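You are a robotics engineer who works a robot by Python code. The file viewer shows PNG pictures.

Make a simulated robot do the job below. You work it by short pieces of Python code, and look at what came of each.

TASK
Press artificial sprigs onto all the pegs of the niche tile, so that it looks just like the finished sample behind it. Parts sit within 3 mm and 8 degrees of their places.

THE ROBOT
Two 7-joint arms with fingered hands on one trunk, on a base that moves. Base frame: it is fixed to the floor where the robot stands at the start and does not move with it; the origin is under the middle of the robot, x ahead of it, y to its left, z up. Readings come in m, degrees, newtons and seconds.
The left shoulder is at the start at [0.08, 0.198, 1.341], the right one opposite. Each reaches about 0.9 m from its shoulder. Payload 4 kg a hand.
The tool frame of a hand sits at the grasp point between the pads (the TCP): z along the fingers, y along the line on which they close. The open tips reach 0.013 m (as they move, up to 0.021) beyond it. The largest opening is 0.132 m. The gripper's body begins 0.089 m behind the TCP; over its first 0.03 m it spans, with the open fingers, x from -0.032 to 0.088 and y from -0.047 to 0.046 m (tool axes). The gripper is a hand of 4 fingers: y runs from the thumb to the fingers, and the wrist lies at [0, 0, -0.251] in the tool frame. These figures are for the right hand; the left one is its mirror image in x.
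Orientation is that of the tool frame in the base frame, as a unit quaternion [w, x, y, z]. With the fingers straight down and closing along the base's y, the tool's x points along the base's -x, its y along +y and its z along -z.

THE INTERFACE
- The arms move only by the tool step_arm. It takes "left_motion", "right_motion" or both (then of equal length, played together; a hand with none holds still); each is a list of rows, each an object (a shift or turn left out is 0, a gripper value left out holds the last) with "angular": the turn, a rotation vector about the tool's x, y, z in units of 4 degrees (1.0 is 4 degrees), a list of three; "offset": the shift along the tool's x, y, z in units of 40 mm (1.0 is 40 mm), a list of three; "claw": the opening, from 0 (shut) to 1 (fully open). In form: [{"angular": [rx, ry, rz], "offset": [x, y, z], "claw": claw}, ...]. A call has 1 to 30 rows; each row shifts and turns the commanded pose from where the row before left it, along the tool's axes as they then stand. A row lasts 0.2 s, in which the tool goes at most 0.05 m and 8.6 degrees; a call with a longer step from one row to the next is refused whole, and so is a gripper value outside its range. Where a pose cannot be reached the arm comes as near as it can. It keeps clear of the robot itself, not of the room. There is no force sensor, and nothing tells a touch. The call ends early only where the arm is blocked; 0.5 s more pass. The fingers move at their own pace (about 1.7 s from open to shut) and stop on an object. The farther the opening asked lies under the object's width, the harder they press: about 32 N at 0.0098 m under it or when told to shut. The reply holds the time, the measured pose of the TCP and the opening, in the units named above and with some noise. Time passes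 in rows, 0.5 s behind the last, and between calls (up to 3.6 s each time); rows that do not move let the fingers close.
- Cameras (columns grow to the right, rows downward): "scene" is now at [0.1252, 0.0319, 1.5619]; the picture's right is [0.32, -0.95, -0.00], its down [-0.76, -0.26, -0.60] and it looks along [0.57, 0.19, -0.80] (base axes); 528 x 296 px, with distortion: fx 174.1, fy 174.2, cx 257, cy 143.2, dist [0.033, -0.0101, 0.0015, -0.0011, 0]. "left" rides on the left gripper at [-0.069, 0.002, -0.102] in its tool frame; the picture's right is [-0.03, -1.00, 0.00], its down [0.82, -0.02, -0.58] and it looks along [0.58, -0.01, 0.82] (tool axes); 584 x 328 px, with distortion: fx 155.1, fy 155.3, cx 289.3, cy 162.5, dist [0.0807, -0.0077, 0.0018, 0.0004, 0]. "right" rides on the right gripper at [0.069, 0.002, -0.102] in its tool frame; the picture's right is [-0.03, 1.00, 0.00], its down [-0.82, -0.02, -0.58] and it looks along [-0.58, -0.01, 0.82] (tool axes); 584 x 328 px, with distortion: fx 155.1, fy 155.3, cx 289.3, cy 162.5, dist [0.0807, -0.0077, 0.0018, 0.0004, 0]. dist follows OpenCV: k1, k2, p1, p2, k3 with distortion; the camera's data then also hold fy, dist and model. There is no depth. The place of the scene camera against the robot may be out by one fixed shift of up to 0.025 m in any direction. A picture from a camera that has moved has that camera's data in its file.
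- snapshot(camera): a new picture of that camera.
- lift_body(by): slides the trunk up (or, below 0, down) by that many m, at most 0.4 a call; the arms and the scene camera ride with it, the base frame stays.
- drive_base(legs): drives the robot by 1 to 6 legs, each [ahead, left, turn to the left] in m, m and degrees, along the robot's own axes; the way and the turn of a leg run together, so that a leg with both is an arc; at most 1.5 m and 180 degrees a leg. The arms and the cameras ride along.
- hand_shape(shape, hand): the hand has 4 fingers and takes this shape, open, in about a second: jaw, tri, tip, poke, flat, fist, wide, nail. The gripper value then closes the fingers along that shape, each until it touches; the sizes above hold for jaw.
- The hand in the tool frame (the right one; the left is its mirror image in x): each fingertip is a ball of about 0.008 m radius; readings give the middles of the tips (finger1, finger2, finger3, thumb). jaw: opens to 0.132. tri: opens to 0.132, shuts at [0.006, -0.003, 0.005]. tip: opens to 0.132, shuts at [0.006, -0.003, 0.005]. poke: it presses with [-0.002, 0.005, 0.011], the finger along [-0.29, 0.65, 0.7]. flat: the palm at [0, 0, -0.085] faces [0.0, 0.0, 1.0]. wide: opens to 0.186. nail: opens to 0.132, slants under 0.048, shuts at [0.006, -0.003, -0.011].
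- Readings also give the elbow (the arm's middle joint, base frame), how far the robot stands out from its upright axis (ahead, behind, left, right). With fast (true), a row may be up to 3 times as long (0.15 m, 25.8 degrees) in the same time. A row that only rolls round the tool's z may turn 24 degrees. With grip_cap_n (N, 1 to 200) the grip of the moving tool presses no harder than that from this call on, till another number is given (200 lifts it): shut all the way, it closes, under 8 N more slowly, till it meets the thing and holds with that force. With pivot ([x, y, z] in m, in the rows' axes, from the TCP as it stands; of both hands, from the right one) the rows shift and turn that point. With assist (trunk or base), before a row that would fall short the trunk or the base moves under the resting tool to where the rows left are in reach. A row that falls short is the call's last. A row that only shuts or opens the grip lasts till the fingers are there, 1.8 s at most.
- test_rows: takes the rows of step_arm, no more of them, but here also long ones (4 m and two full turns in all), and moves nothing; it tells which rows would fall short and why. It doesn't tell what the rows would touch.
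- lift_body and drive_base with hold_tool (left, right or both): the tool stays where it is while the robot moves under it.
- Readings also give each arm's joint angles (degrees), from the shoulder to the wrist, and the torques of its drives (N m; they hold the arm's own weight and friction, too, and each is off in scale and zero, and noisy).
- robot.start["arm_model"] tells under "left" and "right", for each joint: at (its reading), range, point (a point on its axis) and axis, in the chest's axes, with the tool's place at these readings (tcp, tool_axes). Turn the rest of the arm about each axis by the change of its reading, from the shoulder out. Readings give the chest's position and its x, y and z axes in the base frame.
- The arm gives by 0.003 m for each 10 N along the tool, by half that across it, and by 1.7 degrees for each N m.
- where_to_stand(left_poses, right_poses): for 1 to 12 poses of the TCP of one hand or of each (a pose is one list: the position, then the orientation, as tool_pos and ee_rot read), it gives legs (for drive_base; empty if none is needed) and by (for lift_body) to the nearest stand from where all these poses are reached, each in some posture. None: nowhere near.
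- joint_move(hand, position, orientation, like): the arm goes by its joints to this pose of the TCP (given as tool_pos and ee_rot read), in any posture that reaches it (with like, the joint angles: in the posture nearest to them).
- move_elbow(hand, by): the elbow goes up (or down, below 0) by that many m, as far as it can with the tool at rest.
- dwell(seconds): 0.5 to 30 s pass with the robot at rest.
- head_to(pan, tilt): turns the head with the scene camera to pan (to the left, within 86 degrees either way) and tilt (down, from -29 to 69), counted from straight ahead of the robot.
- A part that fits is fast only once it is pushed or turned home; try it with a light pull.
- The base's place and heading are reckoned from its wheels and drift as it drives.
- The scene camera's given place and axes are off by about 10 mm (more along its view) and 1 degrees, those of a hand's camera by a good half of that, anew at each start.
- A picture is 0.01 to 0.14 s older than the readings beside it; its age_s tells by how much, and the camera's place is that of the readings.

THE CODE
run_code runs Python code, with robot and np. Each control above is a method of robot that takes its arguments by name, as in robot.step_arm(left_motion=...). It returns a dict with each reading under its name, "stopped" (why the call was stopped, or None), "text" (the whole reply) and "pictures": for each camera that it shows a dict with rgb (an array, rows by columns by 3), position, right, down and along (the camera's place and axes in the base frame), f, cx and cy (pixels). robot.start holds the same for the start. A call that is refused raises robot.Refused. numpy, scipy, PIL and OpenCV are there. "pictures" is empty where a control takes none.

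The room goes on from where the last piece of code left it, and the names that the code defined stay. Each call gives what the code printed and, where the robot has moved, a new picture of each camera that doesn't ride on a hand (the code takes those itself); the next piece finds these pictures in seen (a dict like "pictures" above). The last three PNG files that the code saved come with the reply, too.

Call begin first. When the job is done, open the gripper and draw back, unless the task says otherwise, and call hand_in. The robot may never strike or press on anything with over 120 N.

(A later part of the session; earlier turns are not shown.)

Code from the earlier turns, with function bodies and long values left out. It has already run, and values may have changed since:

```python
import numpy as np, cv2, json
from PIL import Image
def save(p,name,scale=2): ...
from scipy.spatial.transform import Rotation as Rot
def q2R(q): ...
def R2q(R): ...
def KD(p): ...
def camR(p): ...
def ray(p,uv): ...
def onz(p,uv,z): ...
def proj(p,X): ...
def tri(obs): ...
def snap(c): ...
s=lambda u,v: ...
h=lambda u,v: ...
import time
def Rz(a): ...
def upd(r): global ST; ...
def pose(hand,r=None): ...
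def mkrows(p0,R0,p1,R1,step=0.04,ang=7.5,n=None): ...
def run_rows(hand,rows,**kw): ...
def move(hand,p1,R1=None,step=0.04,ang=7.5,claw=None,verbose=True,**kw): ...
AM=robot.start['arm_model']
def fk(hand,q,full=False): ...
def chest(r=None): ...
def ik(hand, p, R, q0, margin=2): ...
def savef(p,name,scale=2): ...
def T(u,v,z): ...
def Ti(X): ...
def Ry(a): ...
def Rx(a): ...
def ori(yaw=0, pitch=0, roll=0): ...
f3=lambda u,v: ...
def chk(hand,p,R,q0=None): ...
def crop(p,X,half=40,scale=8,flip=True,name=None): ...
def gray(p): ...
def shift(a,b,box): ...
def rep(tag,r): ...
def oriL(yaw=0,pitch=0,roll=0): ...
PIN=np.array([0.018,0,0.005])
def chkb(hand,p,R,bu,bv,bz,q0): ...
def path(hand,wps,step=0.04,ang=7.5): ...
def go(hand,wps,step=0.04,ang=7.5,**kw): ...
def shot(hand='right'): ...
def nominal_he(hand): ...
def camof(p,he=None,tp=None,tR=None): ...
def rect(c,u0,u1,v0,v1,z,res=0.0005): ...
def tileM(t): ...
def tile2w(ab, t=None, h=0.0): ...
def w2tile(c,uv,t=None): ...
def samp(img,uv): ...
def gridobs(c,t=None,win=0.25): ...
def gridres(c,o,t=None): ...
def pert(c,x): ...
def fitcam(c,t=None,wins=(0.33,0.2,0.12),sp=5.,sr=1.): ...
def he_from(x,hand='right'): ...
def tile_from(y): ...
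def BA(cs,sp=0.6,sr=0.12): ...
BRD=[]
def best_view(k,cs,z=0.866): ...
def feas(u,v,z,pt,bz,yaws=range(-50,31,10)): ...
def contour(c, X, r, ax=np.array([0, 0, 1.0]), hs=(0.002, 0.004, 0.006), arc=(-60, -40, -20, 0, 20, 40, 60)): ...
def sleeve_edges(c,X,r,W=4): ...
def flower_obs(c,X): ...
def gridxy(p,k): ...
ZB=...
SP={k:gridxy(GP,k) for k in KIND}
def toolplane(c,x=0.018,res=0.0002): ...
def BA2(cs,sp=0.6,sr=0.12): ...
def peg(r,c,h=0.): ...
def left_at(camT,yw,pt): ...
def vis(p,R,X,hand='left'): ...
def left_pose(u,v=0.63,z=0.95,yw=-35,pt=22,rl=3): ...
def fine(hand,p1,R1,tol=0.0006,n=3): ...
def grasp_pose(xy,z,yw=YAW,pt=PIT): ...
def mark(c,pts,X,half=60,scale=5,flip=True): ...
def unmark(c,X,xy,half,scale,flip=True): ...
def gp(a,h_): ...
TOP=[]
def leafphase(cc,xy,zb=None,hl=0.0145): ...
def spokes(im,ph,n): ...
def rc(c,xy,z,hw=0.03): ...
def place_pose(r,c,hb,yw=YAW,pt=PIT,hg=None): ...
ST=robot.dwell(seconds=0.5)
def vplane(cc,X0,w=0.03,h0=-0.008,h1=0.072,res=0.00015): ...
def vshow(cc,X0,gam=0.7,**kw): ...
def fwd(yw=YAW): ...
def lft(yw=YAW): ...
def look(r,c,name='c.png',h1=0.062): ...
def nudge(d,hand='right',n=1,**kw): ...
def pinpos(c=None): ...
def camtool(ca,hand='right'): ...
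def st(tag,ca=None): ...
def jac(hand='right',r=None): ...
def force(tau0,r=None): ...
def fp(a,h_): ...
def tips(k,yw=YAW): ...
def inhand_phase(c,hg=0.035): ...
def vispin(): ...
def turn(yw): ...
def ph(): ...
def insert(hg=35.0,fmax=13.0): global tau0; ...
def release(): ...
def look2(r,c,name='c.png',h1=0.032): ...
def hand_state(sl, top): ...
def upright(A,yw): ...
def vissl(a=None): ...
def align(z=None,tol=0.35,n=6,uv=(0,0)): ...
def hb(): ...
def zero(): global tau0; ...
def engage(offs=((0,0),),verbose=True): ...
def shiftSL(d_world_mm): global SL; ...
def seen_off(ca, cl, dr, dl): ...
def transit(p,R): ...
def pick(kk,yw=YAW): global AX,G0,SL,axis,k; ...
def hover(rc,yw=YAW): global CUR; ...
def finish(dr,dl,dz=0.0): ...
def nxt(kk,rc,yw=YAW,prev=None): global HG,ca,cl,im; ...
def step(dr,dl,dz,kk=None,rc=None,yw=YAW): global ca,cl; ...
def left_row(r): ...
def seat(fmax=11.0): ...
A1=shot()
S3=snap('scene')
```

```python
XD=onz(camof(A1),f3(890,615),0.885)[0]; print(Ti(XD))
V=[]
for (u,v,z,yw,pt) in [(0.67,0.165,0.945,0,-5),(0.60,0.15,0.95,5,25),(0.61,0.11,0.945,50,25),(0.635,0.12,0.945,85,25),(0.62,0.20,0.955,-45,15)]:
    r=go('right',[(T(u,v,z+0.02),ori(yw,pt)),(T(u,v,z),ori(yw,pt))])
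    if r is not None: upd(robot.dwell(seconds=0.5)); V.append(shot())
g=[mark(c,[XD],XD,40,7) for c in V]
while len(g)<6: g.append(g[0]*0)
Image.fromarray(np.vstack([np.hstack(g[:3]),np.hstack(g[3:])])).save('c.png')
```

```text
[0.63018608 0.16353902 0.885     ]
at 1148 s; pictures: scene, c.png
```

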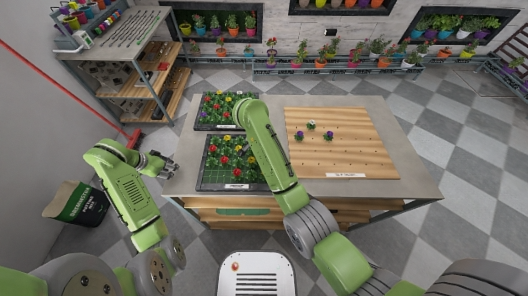

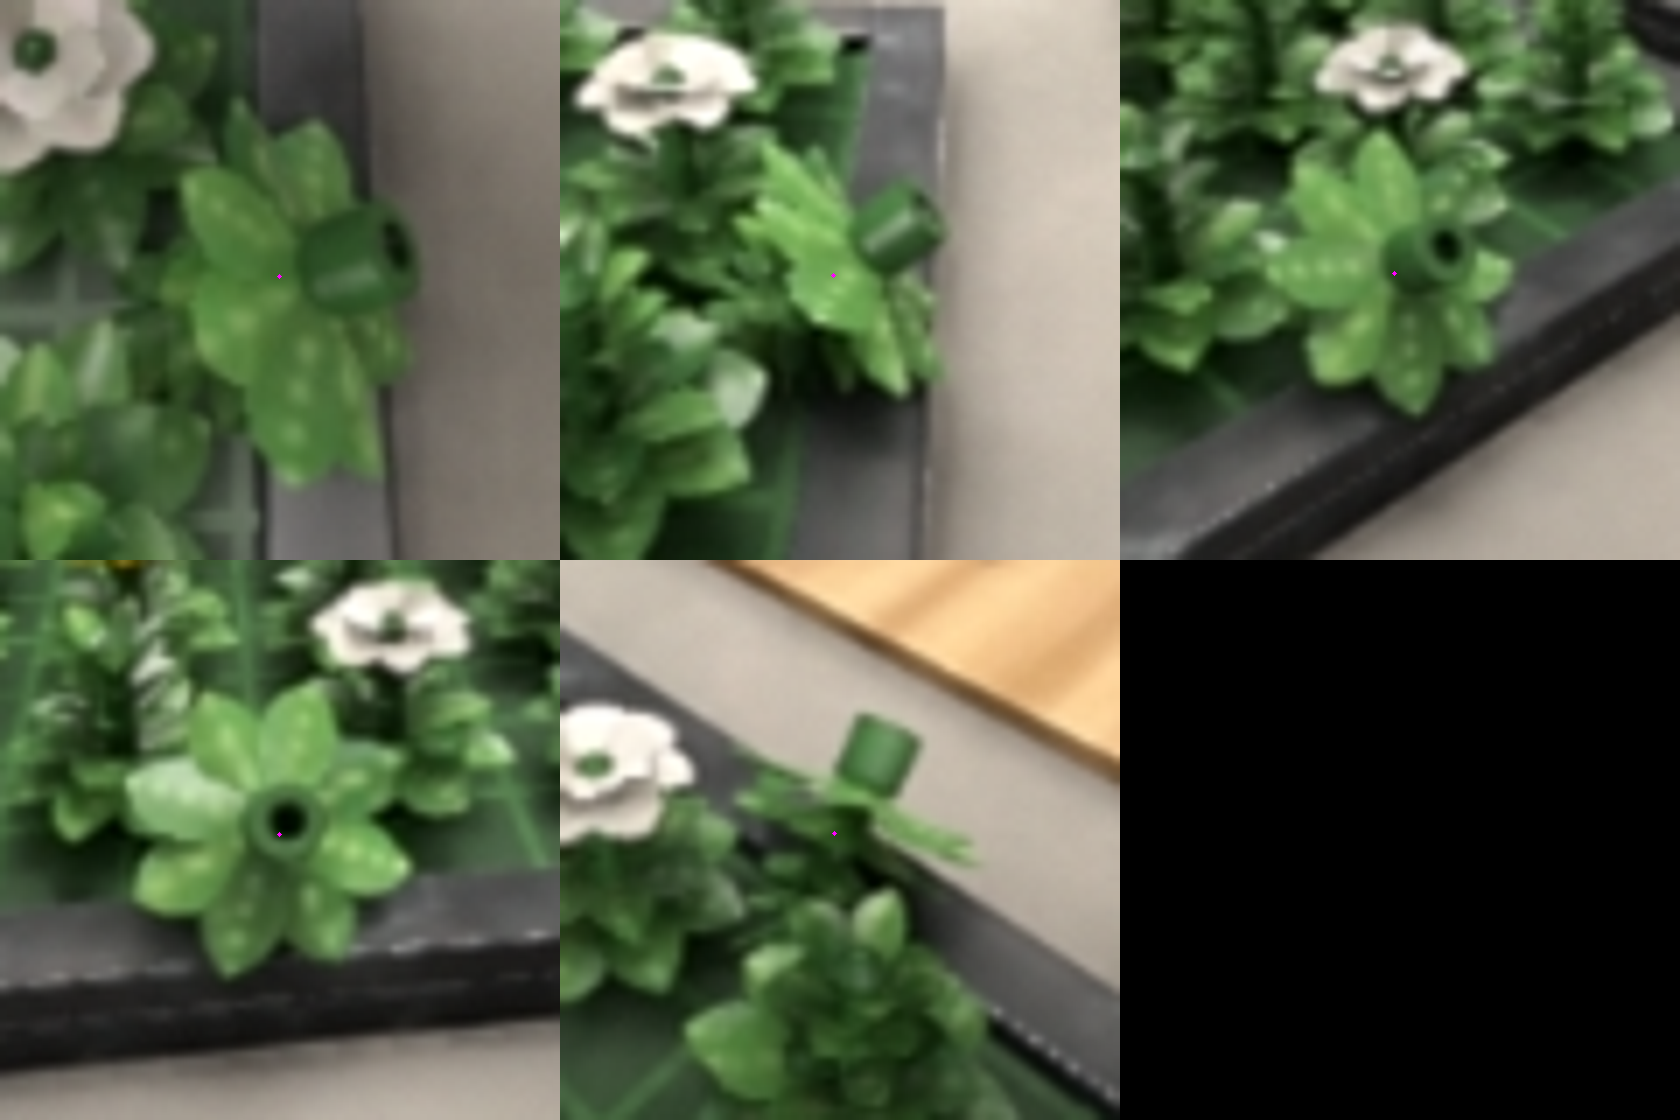

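```python
VC=[]
for c in V:
    f=fitcam(camof(c),wins=(0.1,),sp=0.7,sr=0.12); VC.append(camof(c) if f is None else f[0]); print(None if f is None else (np.round(f[1],2),len(f[2])))
hole=[(396,247),(366,207),(327,245),(286,259),(329,168)]
for cams in ([camof(c) for c in V],VC):
    XH,e=tri([(cc,unmark(c,XD,xy,40,7)) for cc,c,xy in zip(cams,V,hole)]); print('hole',np.round(Ti(XH)*1000,1),e)
    XJ,e=tri([(cams[i],unmark(V[i],XD,xy,40,7)) for i,xy in [(0,(315,267)),(1,(312,248)),(4,(305,225))]]); print('junction',np.round(Ti(XJ)*1000,1),e)
    print(np.round(Ti(XJ-XH)*1000,1),np.round(Ti(VC[3]['position']-XH)/np.linalg.norm(VC[3]['position']-XH),3))
def cyl_overlay(c,cc,B_,A_,X,half=22,scale=12):
    uv=proj(camof(c),X)[0]; u,v=int(round(uv[0])),int(round(uv[1]))
    im=np.array(Image.fromarray(c['rgb']).crop((u-half,v-half,u+half,v+half)).resize((2*half*scale,2*half*scale),Image.BICUBIC)); im=(255*(im/255.)**0.75).astype(np.uint8)
    a=np.cross(A_,[0.3,0.1,1]);a/=np.linalg.norm(a);b=np.cross(A_,a); th=np.linspace(0,6.283,28)
    for h_,r_ in [(0,0.0062),(0.012,0.0062),(0,0.003),(0.0145,0.0245)]:
        for w in proj(cc,B_+A_*h_+r_*(np.outer(np.cos(th),a)+np.outer(np.sin(th),b))):
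            w=(w-[u-half,v-half]+0.5)*scale-0.5; cv2.circle(im,(int(round(w[0])),int(round(w[1]))),1,(255,0,255),-1)
    return im[::-1,::-1].copy()
AD=(XJ-XH)/np.linalg.norm(XJ-XH)
g=[cyl_overlay(c,cc,XH,AD,XH+AD*0.008,30,7) for c,cc in zip(V,VC)]; g.append(g[0]*0)
Image.fromarray(np.vstack([np.hstack(g[:3]),np.hstack(g[3:])])).save('c.png')
```

```text
(array([-0.41, -0.82, -1.25,  0.03, -0.  , -0.03]), 87)
(array([-0.04, -0.14, -0.25,  0.02, -0.04,  0.02]), 69)
(array([ 0.31,  0.45,  0.06, -0.01,  0.02, -0.03]), 42)
(array([-0.38,  0.18, -0.34, -0.02,  0.02, -0.02]), 85)
(array([ 0.05, -0.23, -0.77, -0.1 ,  0.03, -0.09]), 83)
hole [631.1 147.9 900.1] [array([-0.1, -0.4]), array([0.3, 0.1]), array([-0.1,  0.4]), array([-0.2, -0.4]), array([-0.1,  0. ])]
junction [629.6 157.2 892.5] [array([-1.4, -0.6]), array([0.5, 0.4]), array([ 0.5, -0.4])]
[-1.5  9.3 -7.5] [-0.041 -0.782  0.622]
hole [630.7 147.7 900.2] [array([ 0.1, -0. ]), array([0.2, 0. ]), array([ 0.2, -0. ]), array([-0.2, -0.3]), array([-0.1,  0.3])]
junction [629.  157.  892.7] [array([-1.1, -0.5]), array([0.4, 0.3]), array([ 0.4, -0.2])]
[-1.7  9.3 -7.5] [-0.038 -0.782  0.623]
at 1148 s; pictures: c.png
```

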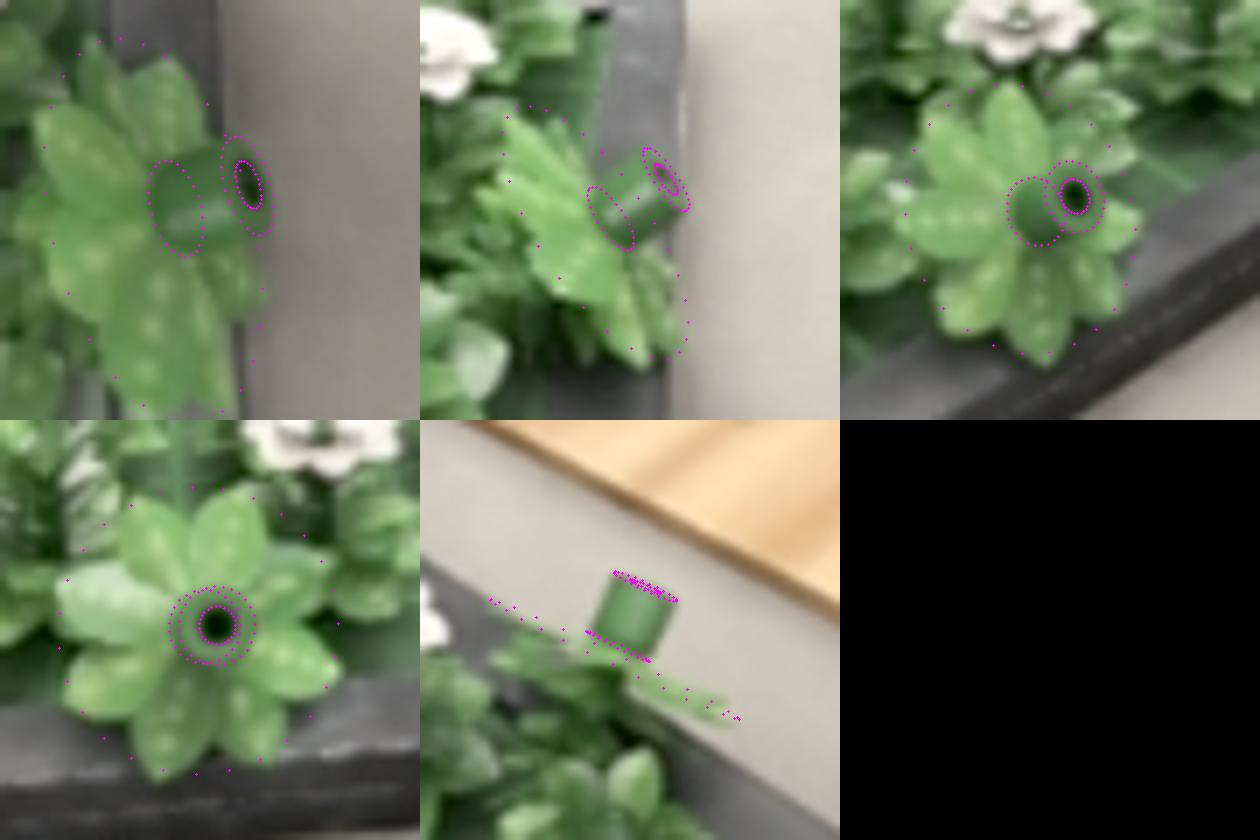

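```python
PINL=np.array([-0.018,0,0.005])
p,R=pose('right'); go('right',[(p+[0,0,0.04],R),(T(0.58,-0.20,1.0),ori(-20,30))])
a_=Ti(AD); YL=np.degrees(np.arctan2(-a_[1],-a_[0])); XP=XH+AD*0.005; RL=oriL(YL,0); print(YL,Ti(XP))
p,R=pose('left'); go('left',[(p+[0,0,0.10],R)])
upd(robot.step_arm(left_motion=[{'claw':1.0}]))
go('left',[(T(0.60,0.40,0.98),oriL(-60,10)),(XP+[0,0,0.06]-RL@PINL,RL)]); upd(robot.dwell(seconds=0.5)); print(ST['left_joint angles'],ST['left_fingertips'],ST['chest position'])
LA=shot('left')
def ballview(c,t,half=16,scale=12):
    cc=camof(c); X=c['tp']+c['tR']@np.array(t); d=X-cc['position']; D=np.linalg.norm(d); d/=D; a=np.cross(d,[0.2,0.1,1]);a/=np.linalg.norm(a);b=np.cross(d,a)
    th=np.linspace(0,6.283,40); im=mark(dict(c,rgb=(255*(c['rgb']/255.)**0.7).astype(np.uint8)),[],X,half,scale,flip=False)
    uv=proj(cc,X)[0]; u,v=int(round(uv[0])),int(round(uv[1]))
    for w in proj(cc,X+0.008*(np.outer(np.cos(th),a)+np.outer(np.sin(th),b))):
        w=(w-[u-half,v-half]+0.5)*scale-0.5; cv2.circle(im,(int(round(w[0])),int(round(w[1]))),1,(255,0,255),-1)
    return im[::-1,::-1]
r1=[ballview(LA,[-0.018,-0.074,0.005]),ballview(LA,[-0.018,0.074,0.005]),ballview(BRD[3],[0.018,0.074,0.005]),ballview(BRD[3],[0.018,-0.074,0.005])]
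Image.fromarray(np.hstack(r1)).save('c.png')
f=fitcam(camof(LA),wins=(0.1,),sp=0.7,sr=0.12); print(None if f is None else (np.round(f[1],2),len(f[2])))
Image.fromarray(np.hstack([cyl_overlay(LA,camof(LA),XH,AD,XH+AD*0.008,30,7),cyl_overlay(LA,f[0],XH,AD,XH+AD*0.008,30,7)])).save('d.png')
```

```text
-79.52951950486951 [0.62996837 0.15151019 0.89713437]
left at [0.632  0.1295 0.9615] err mm [-0.3 -4.4 -0.6] deg [0.38 0.16 0.12] []
[-33.2, 24.5, 37.4, 51.7, 117.9, 150.1, -18.7] [[-0.0183, 0.0739, 0.0047], [0.0181, 0.0727, 0.005], [0.0179, -0.0739, 0.0046], [-0.0187, -0.0728, 0.0048]] [0.0601, 0.2342, 1.3253]
(array([ 0.38, -0.31, -0.62, -0.03, -0.03, -0.11]), 24)
at 1158 s; pictures: scene, c.png, d.png
```

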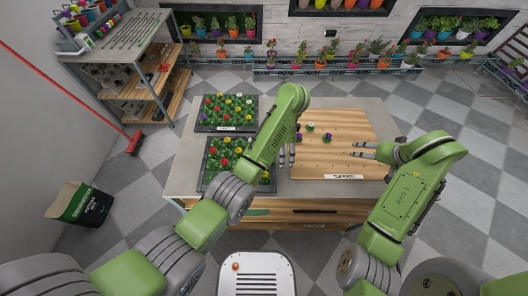

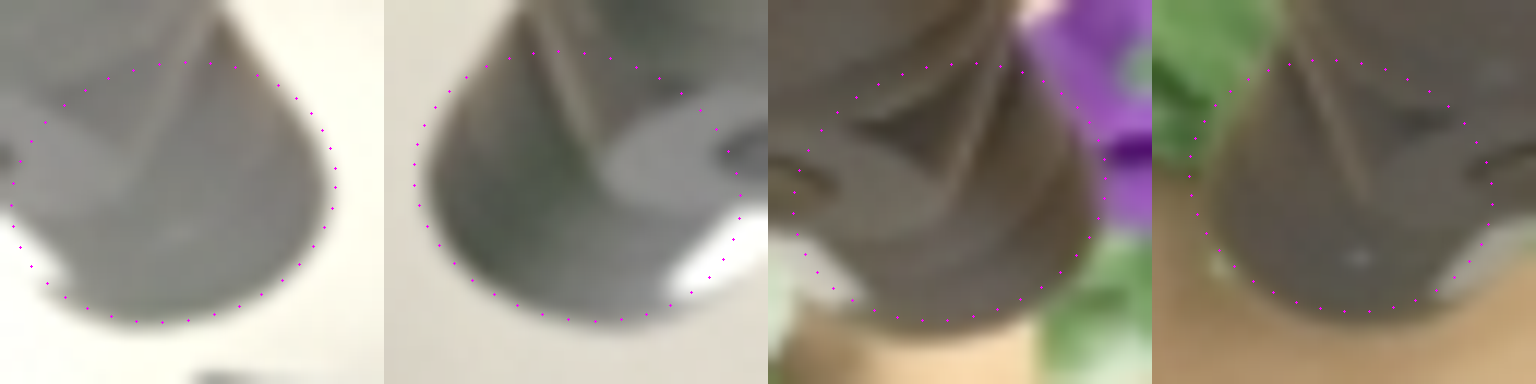

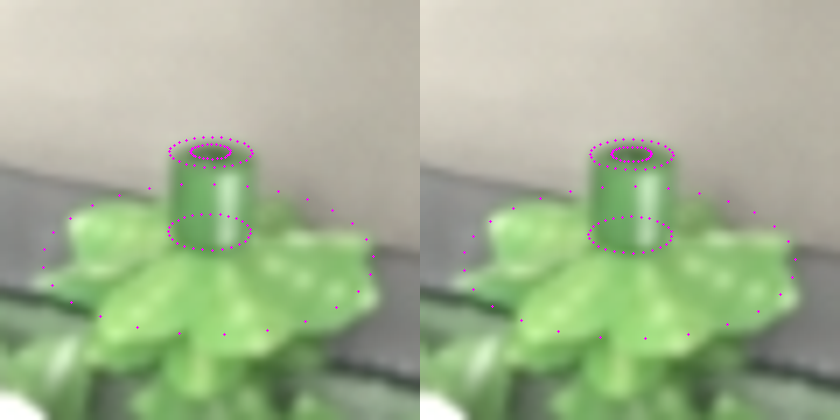

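```python
A_L=RL.T@AD; A_R=ori(0,30).T@np.array([0,0,1.])
def frame(a,ref):
    x=ref-a*(ref@a); x/=np.linalg.norm(x); return np.c_[x,np.cross(a,x),a]
def hand_for(A,A_tool,psi):
    # tool rotation that puts A_tool on A; psi=0: the tool's z lies in A's vertical plane, below the line of A (or of -A)
    F=frame(A,np.array([0,0,-1.]))@Rz(psi); return F@frame(A_tool,np.array([0,0,1.])).T
def dirv(az,el): return T(np.cos(np.radians(el))*np.cos(np.radians(az)),np.cos(np.radians(el))*np.sin(np.radians(az)),np.sin(np.radians(el)))
def ikm(hand,p,R,seeds):
    c,C=chest(); best=None
    for s_ in seeds:
        q,e=ik(hand,C.T@(p-c),C.T@R,s_,margin=4)
        if e<1: return np.round(q).astype(int).tolist()
    return None
SL_=[ST['left_joint angles'],[0,0,40,70,100,100,100],[0,0,40,70,100,100,-100]]; SR_=[ST['right_joint angles'],[0,0,40,70,120,100,-60],[0,0,40,70,120,100,150]]
XO=T(0.58,0.02,0.99)
for az,el in [(-90,25),(-90,45),(-120,35)]:
    A=dirv(az,el); print('A',az,el)
    for psi in [-60,-30,0,30,60]:
        R=hand_for(A,A_L,psi); print('  L',psi,np.round(Ti(R[:,2]),2),ikm('left',XO+A*0.005-R@PINL,R,SL_))
    print('  R',[(psi,ikm('right',XO+A*0.0365-hand_for(A,A_R,psi)@PIN,hand_for(A,A_R,psi),SR_)) for psi in range(-150,181,30)])
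```

```text
A -90 25
  L -60 [-0.68 -0.73 -0.09] None
  L -30 [-0.39 -0.85 -0.35] None
  L 0 [ 0.   -0.89 -0.45] None
  L 30 [ 0.39 -0.85 -0.35] None
  L 60 [ 0.68 -0.73 -0.09] [-42, -42, 74, 50, 109, -7, -68]
  R [(-150, None), (-120, None), (-90, None), (-60, None), (-30, None), (0, [27, -13, 91, 27, 145, 160, 96]), (30, [31, -15, 64, 69, 158, 157, 82]), (60, [37, -34, 89, 50, 100, -126, -24]), (90, None), (120, None), (150, None), (180, None)]
A -90 45
  L -60 [-0.68 -0.72  0.16] None
  L -30 [-0.39 -0.92 -0.04] None
  L 0 [ 0.   -0.99 -0.12] [-20, 18, -9, 88, 105, -85, 34]
  L 30 [ 0.39 -0.92 -0.04] [-28, -26, 55, 58, 103, -45, -12]
  L 60 [ 0.68 -0.72  0.16] None
  R [(-150, None), (-120, None), (-90, None), (-60, None), (-30, None), (0, None), (30, [20, -24, 77, 73, 138, 155, 83]), (60, [27, -16, 51, 97, 160, 147, 66]), (90, None), (120, None), (150, None), (180, None)]
A -120 35
  L -60 [-0.95 -0.3   0.03] None
  L -30 [-0.79 -0.58 -0.2 ] None
  L 0 [-0.48 -0.83 -0.29] None
  L 30 [-0.11 -0.97 -0.2 ] None
  L 60 [ 0.22 -0.97  0.03] [-23, -12, 40, 58, 113, -64, -34]
  R [(-150, None), (-120, None), (-90, None), (-60, None), (-30, None), (0, [23, -30, 80, 74, 137, 160, 131]), (30, [24, -30, 60, 101, 153, 140, 124]), (60, None), (90, [36, -55, 66, 100, 78, -92, -49]), (120, None), (150, None), (180, None)]
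at 1158 s; pictures: none, as the robot has not moved
```

```python
PINL=np.array([0.018,0,0.005]); RL=oriL(YL+180,0); A_L=RL.T@AD
# sprig rectified about its own axis, seen as from the head side, against a reference green
def axview(cc,B_,A_,ref,h_=0.0145,hw=0.03,n=400):
    F=frame(A_,ref); s_=np.linspace(hw,-hw,n); X_,Y_=np.meshgrid(s_,s_,indexing='ij')
    uv=proj(cc,B_+A_*h_+X_.reshape(-1,1)*F[:,0]+Y_.reshape(-1,1)*F[:,1])
    im=cv2.remap(cc['rgb'],uv[:,0].reshape(n,n).astype(np.float32),uv[:,1].reshape(n,n).astype(np.float32),cv2.INTER_CUBIC)
    return (255*(im/255.)**0.8).astype(np.uint8)
uv=unmark(V[3],XD,(203,692-560),40,7); d=ray(VC[3],uv)[0]; t_=((XH+AD*0.0145-VC[3]['position'])@AD)/(d@AD)
L164=VC[3]['position']+d*t_-(XH+AD*0.0145); L164/=np.linalg.norm(L164); print(Ti(L164))
ref164=T(np.cos(np.radians(164)),np.sin(np.radians(164)),0); Z=np.array([0,0,1.])
g=[axview(VC[3],XH,AD,-L164),axview(VC[2],XH,AD,-L164),axview(camof(TOP[1]),T(*SP[(1,1)],ZB),Z,-ref164),axview(camof(BRD[1]),T(*SP[(0,1)],ZB),Z,-ref164)]
Image.fromarray(np.hstack(g)).save('c.png')
L_L=RL.T@L164; L_R=ori(-20,30).T@ref164
def right_for(A,Ld,dpsi=0): return frame(A,Ld)@Rz(dpsi)@frame(A_R,L_R).T
print('grasp',ikm('left',XP-RL@PINL,RL,[[-33,24,37,52,118,150,160]]))
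SL_=[[-10,0,40,70,130,120,-30],[-10,0,40,70,100,120,100],[-10,0,40,70,130,120,-130]]
for XO in [T(0.58,0.05,0.97),T(0.62,0.10,0.98)]:
  for az,el in [(-90,10),(-90,30),(-70,25),(-110,25)]:
    A=dirv(az,el)
    for psi in [-30,0,30]:
        R=hand_for(A,A_L,psi); qL=ikm('left',XO+A*0.005-R@PINL,R,SL_)
        if qL is None: continue
        ok=[]
        for dp in [-60,-30,0,30,60]:
            RR=right_for(A,R@L_L,dp); q=ikm('right',XO+A*0.0365-RR@PIN,RR,SR_[:1]+SR_[2:])
            if q: ok.append((dp,q))
        print(np.round(Ti(XO),2),az,el,psi,qL,ok)
```

```text
[-0.41954195  0.52053679  0.74365718]
grasp [-32, 31, 13, 65, 126, 141, 168]
[0.58 0.05 0.97] -90 30 30 [-25, -42, 91, 31, 90, -47, 168] [(0, [21, -18, 78, 54, 143, 160, 98]), (30, [26, -11, 44, 92, 160, 152, 85])]
at 1158 s; pictures: c.png
```

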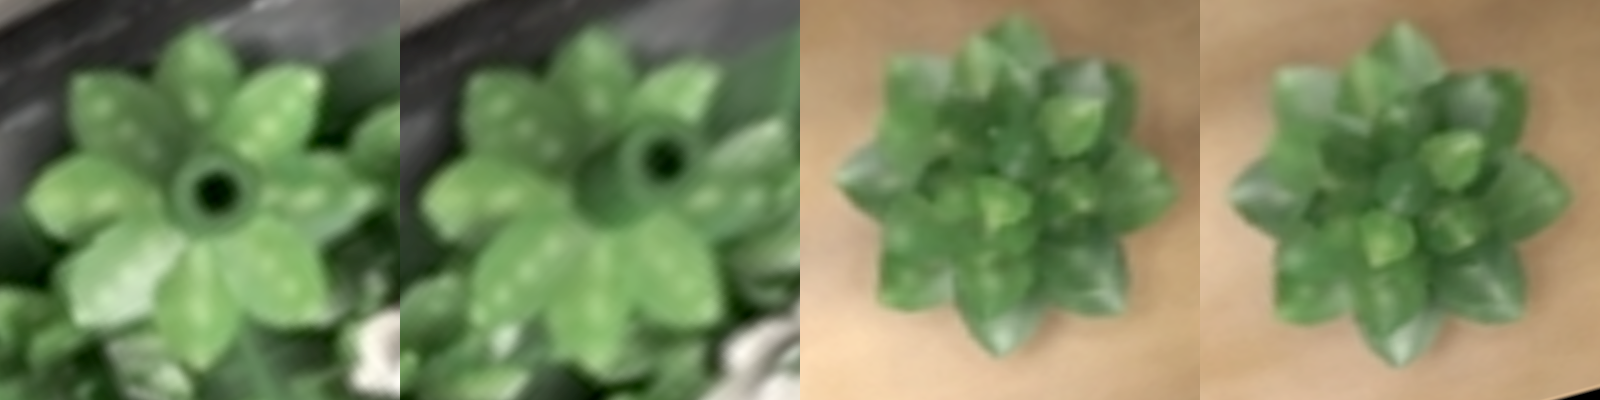

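```python
def zero_model(hand):
    m=AM[hand]; R=np.eye(3); t=np.zeros(3); P=[];Ax=[]
    for i in range(7):
        a=np.array(m['axis'][i]);a=a/np.linalg.norm(a);c=np.array(m['point'][i]); P.append(R@c+t);Ax.append(R@a)
        Ri=Rot.from_rotvec(a*np.radians(-m['at'][i])).as_matrix(); t=R@(c-Ri@c)+t; R=R@Ri
    return np.array(P),np.array(Ax),R@np.array(m['tool_axes']).T
ZM={h_:zero_model(h_) for h_ in('left','right')}
def rod(a,t):
    K=np.array([[0,-a[2],a[1]],[a[2],0,-a[0]],[-a[1],a[0],0]]); return np.eye(3)+np.sin(t)*K+(1-np.cos(t))*K@K
def sub1(w,u,v):
    u=u-w*(w@u);v=v-w*(w@v); return np.arctan2(w@np.cross(u,v),u@v)
def ikall(hand,p,R,cz=None,gam=np.radians(np.arange(40,140,6.))):
    c,C=chest(); c=c.copy()
    if cz: c[2]=cz
    p=C.T@(p-c);R=C.T@R; P,Ax,R0=ZM[hand]; W=p-0.2513*R[:,2]; d=W[:2]-P[1][:2]; az=np.arctan2(d[1],d[0]); q1=az*np.sign(Ax[0][2])
    cx=lambda v:complex(-v[2],v[0]); w=complex(-(W[2]-P[1][2]),np.hypot(*d)); l1,l2,l3=cx(P[2]-P[1]),cx(P[3]-P[2]),cx(P[5]-P[3]); rg=np.array(AM[hand]['range']); out=[]
    for g_ in gam:
        e=w-l3*np.exp(1j*g_); cs=(abs(e)**2-abs(l1)**2-abs(l2)**2)/(2*abs(l1)*abs(l2))
        if abs(cs)>1: continue
        q3=np.arccos(cs)-np.angle(l2/l1); q2=np.angle(e/(l1+l2*np.exp(1j*q3))); q4=g_-q2-q3
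        M=(rod(Ax[0],q1)@rod(Ax[1],g_)).T@R@R0.T; w1,w2,w3=Ax[4:7]; v=M@w3; k_=w1@w2
        al=(k_*(w2@w3)-w1@v)/(k_**2-1); be=(k_*(w1@v)-w2@w3)/(k_**2-1); cr=np.cross(w1,w2); g2=(1-al**2-be**2-2*al*be*k_)/(cr@cr)
        if g2<0: continue
        for sg in(1,-1):
            z=al*w1+be*w2+sg*np.sqrt(g2)*cr; q6=sub1(w2,w3,z); q5=sub1(w1,z,v); M7=(rod(w1,q5)@rod(w2,q6)).T@M; x_=np.cross(w3,[1,0.3,0]); q7=sub1(w3,x_,M7@x_)
            q=np.degrees([q1,q2,q3,q4,q5,q6,q7]); mg=np.minimum(q-rg[:,0],rg[:,1]-q).min()
            if mg>0: out.append((mg,q))
    return sorted(out,key=lambda t:-t[0])
print(ikall('left',XP-RL@PINL,RL)[:2]); print(ikall('right',*pose('right'))[:1],ST['right_joint angles'])
rng=np.random.default_rng(0); res=[]; t0=time.time()
while time.time()-t0<40:
    XO=T(rng.uniform(0.52,0.68),rng.uniform(-0.1,0.14),rng.uniform(0.95,1.02)); az=rng.uniform(-200,-40); el=rng.uniform(-40,50); psi=rng.uniform(-70,70)
    A=dirv(az,el); R=hand_for(A,A_L,psi)
    if R[2,2]>-0.15: continue
    sl=[s_ for s_ in ikall('left',XO+A*0.005-R@PINL,R) if s_[1][5]>25 and s_[0]>8]
    if not sl: continue
    ms=[]
    for dp in(0,-35,35):
        RR=right_for(A,R@L_L,dp); sr=[s_ for s_ in ikall('right',XO+A*0.0365-RR@PIN,RR) if s_[1][5]>25] if RR[2,2]<-0.1 else []
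        ms.append(sr[0] if sr else (0,None))
        if not sr and dp==0: break
    if ms[0][0]>8: res.append((min(sl[0][0],ms[0][0])+0.3*sum(min(m[0],15) for m in ms),Ti(XO),az,el,psi,sl[0][1],ms[0][1],[round(m[0]) for m in ms]))
res.sort(key=lambda t:-t[0]); print(len(res))
for r_ in res[:12]: print(round(r_[0]),np.round(r_[1],2),*[round(x) for x in r_[2:5]],np.round(r_[5]),np.round(r_[6]),r_[7])
```

```text
[(np.float64(30.12766592104986), array([ -32.46324373,   18.68011955,   49.19221453,   32.12766592,   43.45947385, -124.24945042,   85.88218102])), (np.float64(29.663610603661), array([ -32.46324373,   24.0924011 ,   30.60695296,   51.30064594,   49.97242054, -134.3363894 ,   92.39968623]))]
[(np.float64(39.16088329922992), array([  33.0717141 ,  -19.3080926 ,   54.16235847,   95.14573413,   50.30119954, -124.8391167 ,  -56.16479218]))] [33.6, -27.2, 66.6, 86.6, 146.7, 118.7, 39.1]
113
35 [0.65 0.12 0.97] -114 0 60 [ -11.  -22.   68.   49. -139.   71.  -71.] [  22.  -41.   72.   64. -141.   85.  126.] [23, 9, 36]
34 [0.6  0.08 0.96] -121 -4 65 [ -18.  -26.   63.   57. -138.   68.  -76.] [  34.  -25.   16.  109. -138.   91.  124.] [26, 13, 0]
32 [0.62 0.   0.95] -124 4 69 [ -24.   -6.   48.   46. -122.   61.  -82.] [  41.  -44.   67.   71. -142.   90.  112.] [22, 5, 41]
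29 [ 0.61 -0.04  0.97] -145 2 68 [ -25.   18.   31.   39. -130.   84.  -95.] [  44.  -34.   24.  116. -146.   79.  137.] [18, 9, 30]
29 [ 0.62 -0.04  0.95] -152 0 58 [ -25.   39.   17.   26. -141.   93. -100.] [  38.  -42.   35.  106. -146.   68.  153.] [18, 6, 19]
28 [ 0.63 -0.05  1.  ] -131 -7 61 [ -30.    3.   65.   26. -144.   69.  -72.] [  48.  -33.   53.   80. -138.   97.  123.] [26, 12, 0]
28 [0.68 0.1  1.02] -134 -13 68 [ -10.    0.   71.   22. -143.   89. -101.] [  15.  -35.   35.  100. -128.   50.  147.] [25, 11, 0]
27 [0.6  0.02 0.99] -128 -1 66 [ -22.  -15.   66.   44. -135.   71.  -78.] [  41.  -33.   34.  105. -144.   94.  127.] [20, 8, 0]
27 [0.59 0.09 0.99] -171 -13 10 [ -28.   41.   34.   25.  142.  150. -113.] [   2.  -44.    9.  128. -147.   30. -128.] [17, 17, 18]
27 [0.62 0.09 0.98] -105 0 70 [ -20.  -36.   68.   62. -132.   47.  -63.] [  30.  -40.   74.   60. -142.  101.  104.] [21, 4, 0]
26 [0.57 0.08 0.96] -192 -15 20 [ -31.   45.   26.   22.  147.  145. -133.] [-46. -47.  25. 110.  88.  67. -23.] [19, 0, 26]
26 [ 0.64 -0.1   0.95] -150 -16 61 [ -32.   41.   15.   32. -147.   79.  -95.] [  49.  -28.   29.   87. -118.   71.  125.] [38, 28, 0]
at 1158 s; pictures: none, as the robot has not moved
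```

```python
from scipy.spatial.transform import Slerp
def pathok(hand,p0,R0,p1,R1,br,n=7):
    sl=Slerp([0,1],Rot.from_matrix([R0,R1])); prev=None; mm=99
    for t in np.linspace(0,1,n):
        S_=[s_ for s_ in ikall(hand,p0+(p1-p0)*t,sl(t).as_matrix()) if s_[1][5]*br>20]
        if prev is not None: S_=[s_ for s_ in S_ if np.abs(s_[1][4:]-prev[4:]).max()<60]
        if not S_: return 0,None
        prev=S_[0][1]; mm=min(mm,S_[0][0])
    return mm,prev
res=[]; t0=time.time(); Rstd=ori(-20,30)
while time.time()-t0<80:
    XO=T(rng.uniform(0.54,0.68),rng.uniform(-0.1,0.14),rng.uniform(0.95,1.0)); az=rng.uniform(-170,-50); el=rng.uniform(-15,45); psi=rng.uniform(-45,45)
    A=dirv(az,el); R=hand_for(A,A_L,psi); RR=right_for(A,R@L_L,0)
    if R[2,2]>-0.2 or RR[2,2]>-0.2: continue
    pl=XO+A*0.005-R@PINL; pr=XO+A*0.0365-RR@PIN
    if not ikall('left',pl,R) or not ikall('right',pr,RR): continue
    bl=[]
    for var in(0,1):
        Rg=RL@Rz(180*var); Rv=R@Rz(180*var)
        for br in(1,-1):
            m,q=pathok('left',XP+[0,0,0.06]-RL@PINL,Rg,pl,Rv,br)
            if m>5: bl.append((round(m),var,br,np.round(q).astype(int).tolist()))
    if not bl: continue
    brr=[]
    for br in(1,-1):
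        m,q=pathok('right',T(0.6,-0.1,0.99),Rstd,pr,RR,br)
        if m>5: brr.append((round(m),br,np.round(q).astype(int).tolist()))
    if brr: res.append((min(max(bl)[0],max(brr)[0]),np.round(Ti(XO),2),round(az),round(el),round(psi),bl,brr))
res.sort(key=lambda t:-t[0]); print(len(res))
for r_ in res[:8]: print(r_)
print([r_ for r_ in res if any(b[1]==1 for b in r_[6]) and any(b[2]==1 for b in r_[5])][:4])
```

```text
135
(26, array([ 0.59, -0.09,  0.99]), -149, -14, 42, [(11, 0, -1, [-36, 29, 53, 13, 67, -90, 159]), (26, 1, -1, [-36, 35, 22, 50, 71, -102, -8])], [(33, -1, [57, -30, 32, 98, 104, -97, 23])])
(26, array([0.6 , 0.07, 0.97]), -118, -13, 42, [(27, 1, -1, [-26, -2, 34, 86, 61, -101, 15])], [(26, -1, [38, -15, 16, 99, 111, -112, 27])])
(24, array([0.55, 0.01, 0.97]), -113, -5, 44, [(27, 1, -1, [-34, -2, 23, 97, 55, -88, 22])], [(24, -1, [48, -29, 53, 76, 118, -134, 30])])
(24, array([0.64, 0.05, 0.96]), -109, -3, 41, [(27, 1, -1, [-25, 3, 28, 81, 60, -87, 16])], [(24, -1, [34, -12, 43, 69, 107, -121, 28])])
(24, array([0.66, 0.04, 0.96]), -119, -14, 33, [(27, 1, -1, [-26, 21, 22, 69, 61, -103, 18])], [(24, -1, [36, -6, 30, 71, 110, -112, 29])])
(23, array([0.55, 0.05, 0.96]), -119, -13, 39, [(27, 1, -1, [-31, -10, 40, 88, 58, -101, 21])], [(23, -1, [47, -15, 9, 106, 120, -127, 35])])
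(23, array([0.64, 0.04, 0.96]), -119, -15, 32, [(27, 1, -1, [-27, 13, 34, 64, 60, -104, 20])], [(23, -1, [36, -8, 27, 75, 113, -113, 31])])
(22, array([0.66, 0.01, 0.97]), -147, -4, 38, [(14, 0, -1, [-22, 43, 29, 16, 81, -102, 158]), (22, 1, -1, [-22, 45, 15, 35, 83, -108, -14])], [(33, -1, [30, -30, 33, 103, 76, -79, 37])])
[(11, array([0.67, 0.07, 0.96]), -56, 30, 38, [(8, 0, 1, [-41, -26, 60, 54, 122, 21, 106]), (27, 0, -1, [-41, -17, 39, 72, -34, -26, -75]), (27, 1, 1, [-41, -26, 60, 54, 122, 21, -74])], [(11, 1, [12, 34, 39, 27, 146, 153, 68]), (11, -1, [12, 34, 39, 27, 94, -153, 16])]), (5, array([0.66, 0.  , 0.96]), -54, 23, 31, [(8, 0, 1, [-48, -16, 57, 53, 136, 38, 87]), (27, 0, -1, [-48, -7, 36, 71, -19, -44, -77]), (27, 1, 1, [-48, -16, 57, 53, 136, 38, -93])], [(5, 1, [19, 55, 19, 15, 142, 154, 60]), (5, -1, [19, 55, 19, 15, 92, -154, 11])])]
at 1158 s; pictures: none, as the robot has not moved
```

```python
p,R=pose('left'); go('left',[(p+[0,0,0.04],R)])
go('left',[(T(0.62,0.36,1.03),oriL(-60,10))])
def flip(hand,p,R,br=-1):
    S_=[s_ for s_ in ikall(hand,p,R) if s_[1][5]*br>0]; q=S_[0][1]; print('aim',np.round(q),S_[0][0])
    r=upd(robot.joint_move(hand=hand,position=[float(x) for x in p],orientation=R2q(R),like=[float(x) for x in q])); print(r[hand+'_joint angles'],np.round(Ti(pose(hand)[0]),3),[l for l in r['text'].split('\n') if ':' not in l])
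try:
    flip('left',T(0.60,0.36,1.04),oriL(60,5))
    go('right',[(T(0.58,-0.25,1.04),ori(-20,30))])
    flip('right',T(0.58,-0.25,1.04),ori(-20,30))
except robot.Refused as e: print('refused',e)
```

```text
left at [0.6233 0.364  1.0305] err mm [2.4 4.6 0.5] deg [-0.34 -0.17 -0.61] []
Traceback (most recent call last):
  File "code93", line 8, in <module>
    flip('left',T(0.60,0.36,1.04),oriL(60,5))
    ~~~~^^^^^^^^^^^^^^^^^^^^^^^^^^^^^^^^^^^^^
  File "code93", line 5, in flip
    S_=[s_ for s_ in ikall(hand,p,R) if s_[1][5]*br>0]; q=S_[0][1]; print('aim',np.round(q),S_[0][0])
                                                          ~~^^^
IndexError: list index out of range
at 1161 s; pictures: scene
```

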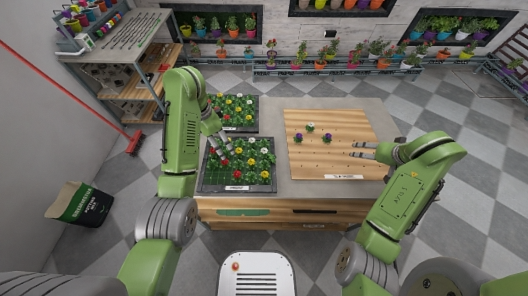

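```python
try:
    go('left',[(T(0.62,0.45,1.06),oriL(10,35))]); print(ST['left_joint angles'])
    flip('left',T(0.62,0.45,1.06),oriL(10,35))
    go('right',[(T(0.58,-0.25,1.04),ori(-25,30))]); print(ST['right_joint angles'])
    flip('right',T(0.58,-0.25,1.04),ori(-25,30))
except robot.Refused as e: print('refused',e)
```

```text
[0.8, -19.8, 56.3, 104.9, 123.8, 135.6, 44.7]
aim [   1.  -29.   70.   95.   40. -126.  -39.] 25.363726937319015
[1.4, -28.6, 68.5, 96.2, 40.0, -126.6, -39.3] [0.62  0.451 1.06 ] []
[38.7, -14.5, 62.1, 86.2, 138.6, 131.4, 32.4]
aim [  38.  -11.   56.   90.   57. -135.  -49.] 28.580793486228004
[38.6, -2.7, 42.1, 100.2, 62.5, -142.3, -43.5] [ 0.58 -0.25  1.04] []
at 1177 s; pictures: scene
```

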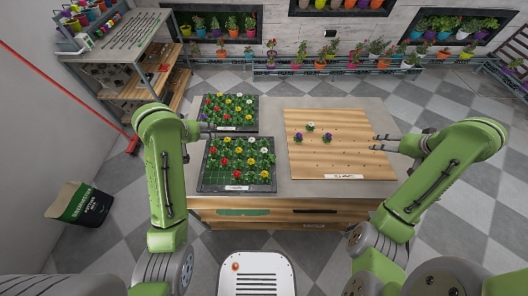

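```python
XO=T(0.62,-0.03,0.965); AO=dirv(-148,-6); RO=hand_for(AO,A_L,38); PO=XO+AO*0.005-RO@PINL
RRo=right_for(AO,RO@L_L,0); PRo=XO+AO*0.0365-RRo@PIN
print(np.round(Ti(RO.T),2),np.round(Ti(RRo.T),2))
for dp in range(-90,91,30):
    R_=right_for(AO,RO@L_L,dp); S_=[s_ for s_ in ikall('right',XO+AO*0.0365-R_@PIN,R_) if s_[1][5]<0]; print(dp,np.round(Ti(R_[:,2]),2),S_ and (round(S_[0][0]),np.round(S_[0][1])))
upd(robot.step_arm(left_motion=[{'claw':0.25}],right_motion=[{'claw':0.27}]))
PG=XP-RL@PINL
go('left',[(T(0.62,0.30,1.0),oriL(50,15))]); go('left',[(PG+[0,0,0.07],RL)]); print(ST['left_joint angles'])
go('left',[(PO,RO)]); print(ST['left_joint angles'])
go('right',[(PRo+AO*0.08+[0,0,0.03],RRo)]); print(ST['right_joint angles'])
go('right',[(PRo+AO*0.01,RRo)]); print(ST['right_joint angles'],ST['chest position'])
a,l=shot(),shot('left'); Image.fromarray(np.hstack([a['rgb'],l['rgb']])).save('c.png')
```

```text
[[-0.91 -0.12  0.4 ]
 [-0.36  0.7  -0.61]
 [-0.21 -0.7  -0.68]] [[ 0.23  0.41  0.88]
 [ 0.49 -0.83  0.27]
 [ 0.84  0.37 -0.39]]
-90 [ 0.49  0.87 -0.04] (27, array([  48.,  -16.,   63.,   29.,  135., -137.,  110.]))
-60 [ 0.58  0.77 -0.26] (37, array([  48.,  -19.,   45.,   68.,  120., -127.,   92.]))
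-30 [ 0.71  0.59 -0.39] (42, array([  47.,  -14.,   16.,  104.,  104., -114.,   69.]))
0 [ 0.84  0.37 -0.39] (30, array([ 44., -19.,   8., 117.,  88., -91.,  34.]))
30 [ 0.95  0.17 -0.26] (23, array([ 40., -43.,  33., 103.,  84., -62., -14.]))
60 [ 1.    0.05 -0.03] (25, array([ 35., -27.,  -1., 116., 101., -44., -64.]))
90 [0.97 0.04 0.22] (25, array([  34.,  -35.,   19.,   92.,  139.,  -52., -123.]))
[-32.5, 18.5, 70.4, 14.7, 47.1, -129.9, 89.5]
[-28.5, 31.5, 48.1, 12.3, 77.1, -99.7, 162.9]
[62.7, -53.5, 65.5, 88.3, 102.3, -109.9, 30.1]
STOPPED: stopped in row 2 (right hand): the arm was blocked (arm near the robot's body); the commanded pose is now the measured one
right at [ 0.5254 -0.0954  0.9649] err mm [-39.5 -40.7  18.7] deg [0.06 0.09 0.05] []
[59.7, -51.3, 62.9, 92.9, 101.0, -108.5, 34.1] [0.0593, 0.2345, 1.2865]
at 1191 s; pictures: scene, c.png
```

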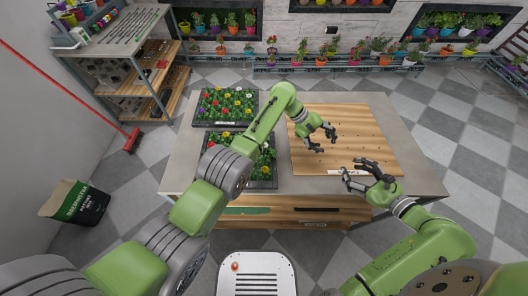

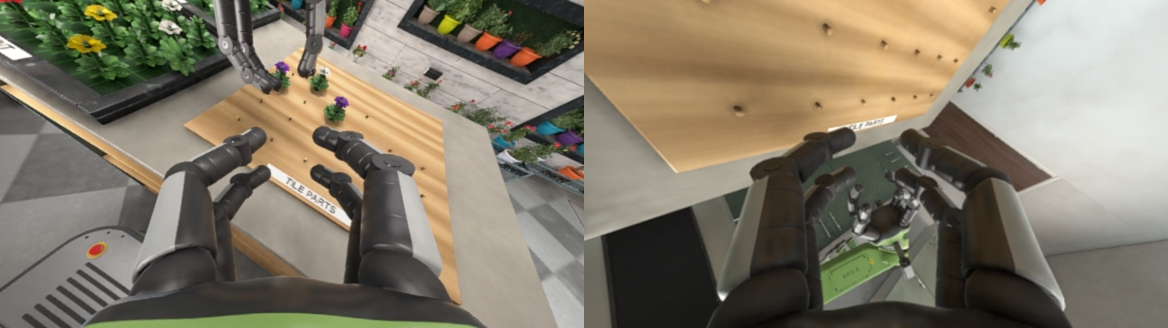

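```python
print(ST['right_elbow'],Ti(np.array(ST['right_elbow'])))
r=upd(robot.move_elbow(hand='right',by=-0.05)); print(r['right_joint angles'],r['right_elbow'],[l for l in r['text'].split('\n') if 'elbow' in l and 'right_' not in l and 'left_' not in l])
XO=T(0.65,-0.03,0.97); AO=dirv(-145,-6); RO=hand_for(AO,A_L,40); PO=XO+AO*0.005-RO@PINL
RRo=right_for(AO,RO@L_L,0); PRo=XO+AO*0.0365-RRo@PIN
go('left',[(PO,RO)]); print(ST['left_joint angles'])
go('right',[(PRo+AO*0.045,RRo)],step=0.02); print(ST['right_joint angles'])
go('right',[(PRo+AO*0.005,RRo)],step=0.015); print(ST['right_joint angles'],ST['chest position'])
```

```text
[0.1359, 0.1056, 1.0258] [0.15488573 0.07503719 1.0258    ]
[59.8, -51.2, 62.9, 93.6, 101.3, -109.0, 35.2] [0.1398, 0.1047, 1.0169] []
[-27.0, 37.5, 43.4, 11.2, 77.2, -97.3, 161.6]
[49.7, -44.6, 61.7, 84.4, 94.3, -97.2, 27.3]
STOPPED: stopped in row 2 (right hand): the arm was blocked (arm near the robot's body); the commanded pose is now the measured one
right at [ 0.5748 -0.0837  0.9461] err mm [-29.  -26.6  -5.8] deg [0.21 0.18 0.08] []
[49.8, -44.8, 61.7, 84.6, 94.2, -97.1, 27.4] [0.0601, 0.2345, 1.2885]
at 1195 s; pictures: scene
```

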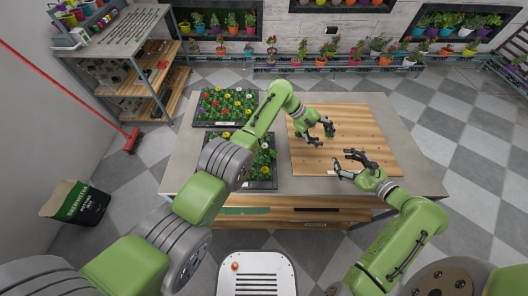

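```python
p,R=pose('right'); go('right',[(p+T(0.03,-0.10,0.04),R)],step=0.02); print(ST['right_joint angles'])
res=[]; t0=time.time(); c,C=chest(); SHR=c+C@ZM['right'][0][1]
while time.time()-t0<30:
    XO=T(rng.uniform(0.58,0.70),rng.uniform(-0.08,0.10),0.97); az=rng.uniform(-150,-60); el=rng.uniform(-15,30); psi=rng.uniform(-10,60)
    A=dirv(az,el); R=hand_for(A,A_L,psi); RR=right_for(A,R@L_L,0)
    if R[2,2]>-0.3 or RR[2,2]>-0.25: continue
    pl=XO+A*0.005-R@PINL; pr=XO+A*0.0365-RR@PIN
    rad=np.linalg.norm((pr+A*0.04-0.251*RR[:,2]-SHR)[:2])
    if rad<0.36: continue
    sl=[s_ for s_ in ikall('left',pl,R) if s_[1][5]<-25]; sr=[s_ for s_ in ikall('right',pr,RR) if s_[1][5]<-25]
    if sl and sr: res.append((round(min(sl[0][0],sr[0][0])),np.round(Ti(XO),2),round(az),round(el),round(psi),np.round(sl[0][1]),np.round(sr[0][1]),round(rad,2)))
res.sort(key=lambda t:-t[0]); print(len(res))
for r_ in res[:10]: print(*r_)
```

```text
[56.3, -24.3, 64.1, 66.1, 100.5, -107.6, 33.6]
721
35 [0.64 0.07 0.97] -119 -14 10 [ -26.   21.   48.   43.   73. -129. -133.] [  33.  -17.   57.   54.  120. -127.   58.] 0.4
34 [0.61 0.05 0.97] -123 -13 13 [ -28.   18.   51.   43.   73. -127. -138.] [  39.  -19.   47.   73.  121. -129.   62.] 0.37
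34 [0.59 0.08 0.97] -108 -14 32 [ -28.    8.   20.  102.   63. -121. -135.] [  35.  -17.   42.   75.  123. -130.   44.] 0.37
34 [0.62 0.07 0.97] -119 -9 19 [ -24.   13.   42.   63.   77. -127. -138.] [  34.  -14.   36.   84.  116. -126.   61.] 0.36
33 [0.69 0.06 0.97] -110 -10 12 [ -23.   37.   21.   54.   71. -123. -132.] [  29.    9.   40.   45.  119. -131.   58.] 0.49
32 [ 0.63 -0.03  0.97] -126 -13 15 [ -34.   45.    9.   58.   69. -123. -139.] [  46.  -15.   58.   51.  122. -132.   56.] 0.41
32 [0.66 0.1  0.97] -100 -15 24 [ -24.   14.   31.   78.   61. -121. -130.] [  26.    2.   53.   34.  121. -130.   39.] 0.48
31 [0.63 0.05 0.97] -105 -14 30 [ -30.   11.   32.   82.   56. -113. -136.] [  34.   -6.   49.   51.  124. -133.   41.] 0.44
30 [0.64 0.05 0.97] -98 -8 40 [ -30.    7.   22.   96.   48.  -96. -142.] [  33.   -7.   60.   41.  119. -134.   30.] 0.46
30 [ 0.59 -0.01  0.97] -125 -8 22 [ -33.   23.   26.   70.   74. -120. -140.] [  48.  -28.   63.   65.  119. -134.   55.] 0.37
at 1196 s; pictures: scene
```

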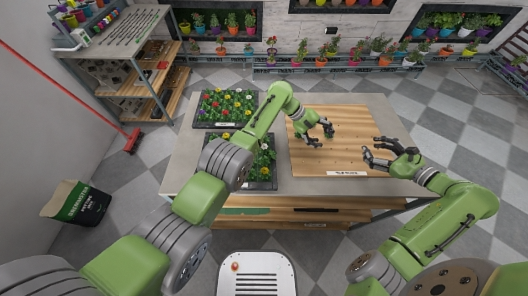

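```python
XO=T(0.65,0.02,0.97); AO=dirv(-112,-12); RO=hand_for(AO,A_L,18); PO=XO+AO*0.005-RO@PINL
RRo=right_for(AO,RO@L_L,0); PRo=XO+AO*0.0365-RRo@PIN
go('left',[(T(0.64,0.08,0.985),oriL(140,0))]); go('left',[(PG+[0,0,0.07],RL)]); print(ST['left_joint angles'])
W1=(T(0.645,0.06,0.975),oriL(0,0)); W2=(T(0.65,0.04,0.975),oriL(-70,5))
go('left',[W1]); go('left',[W2,(PO,RO)]); print(ST['left_joint angles'])
go('right',[(PRo+AO*0.06,RRo)],step=0.03); print(ST['right_joint angles'])
go('right',[(PRo+AO*0.003,RRo)],step=0.015); print(ST['right_joint angles'],ST['chest position'])
for dp in range(-120,121,30):
    R_=right_for(AO,RO@L_L,dp); S_=[s_ for s_ in ikall('right',XO+AO*0.0365-R_@PIN,R_) if s_[1][5]<0]; print(dp,np.round(Ti(R_[:,2]),2),S_ and (round(S_[0][0]),np.round(S_[0][1])))
a,l=shot(),shot('left'); Image.fromarray(np.hstack([a['rgb'],l['rgb']])).save('c.png')
```

```text
[-32.7, 21.0, 59.6, 29.6, 56.0, -142.8, 98.7]
[-29.6, 32.8, 13.2, 73.4, 67.7, -122.7, -129.5]
[44.1, 0.8, 59.4, 23.4, 124.3, -143.0, 46.5]
[37.4, -4.8, 62.7, 29.6, 119.8, -133.6, 45.9] [0.0602, 0.2349, 1.3037]
-120 [-0.09  0.89  0.46] []
-90 [-0.15  0.96  0.22] []
-60 [-0.08  1.   -0.03] []
-30 [ 0.09  0.97 -0.22] (7, array([  35.,   16.,   42.,   24.,  139., -157.,   87.]))
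0 [ 0.32  0.9  -0.31] (30, array([  37.,   -4.,   60.,   32.,  120., -133.,   46.]))
30 [ 0.55  0.79 -0.26] (46, array([  39.,   -4.,   28.,   76.,  115., -118.,   23.]))
60 [ 0.72  0.69 -0.1 ] (50, array([  39.,  -14.,   32.,   76.,  114., -100.,  -19.]))
90 [0.78 0.61 0.14] (36, array([ 38., -21.,  41.,  62., 128., -92., -63.]))
120 [0.72 0.57 0.39] (18, array([ 36.,  -5.,  14.,  67., 146., -98., -96.]))
at 1211 s; pictures: scene, c.png
```

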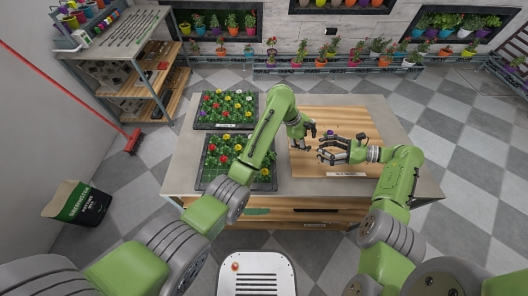

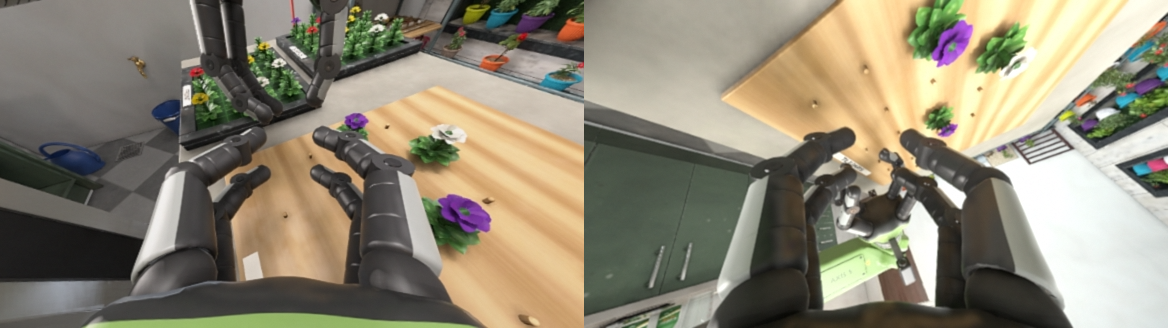

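```python
go('right',[(PRo+AO*0.08,RRo)],step=0.03)
go('left',[W2,W1]); go('left',[(PG+[0,0,0.06],RL)]); print(ST['left_joint angles'])
upd(robot.step_arm(left_motion=[{'claw':0.2}],grip_cap_n=6))
fine('left',PG+[0,0,0.03],RL,tol=0.001); upd(robot.dwell(seconds=0.5)); LB=shot('left')
go('left',[(PG,RL)],step=0.008)
def lpin(): p,R=pose('left'); return p+R@PINL
for i in range(5):
    e=XP+[0,0,-0.0003]-lpin()
    if np.linalg.norm(e)<0.0006: break
    nudge(e*0.6,'left')
upd(robot.dwell(seconds=0.5)); LC_=shot('left'); print(np.round(Ti(lpin()-XP)*1000,1),ST['left_fingertips'])
Image.fromarray(np.hstack([cyl_overlay(c,camof(c),XH,AD,XH+AD*0.004,40,8) for c in(LB,LC_)])).save('c.png')
```

```text
[-32.5, 19.8, 65.5, 21.9, 52.0, -137.3, 94.3]
[ 0.   0.6 -0.1] [[-0.0185, 0.0207, 0.0047], [0.018, 0.0209, 0.0053], [0.0186, -0.021, 0.0055], [-0.018, -0.021, 0.0051]]
at 1226 s; pictures: scene, c.png
```

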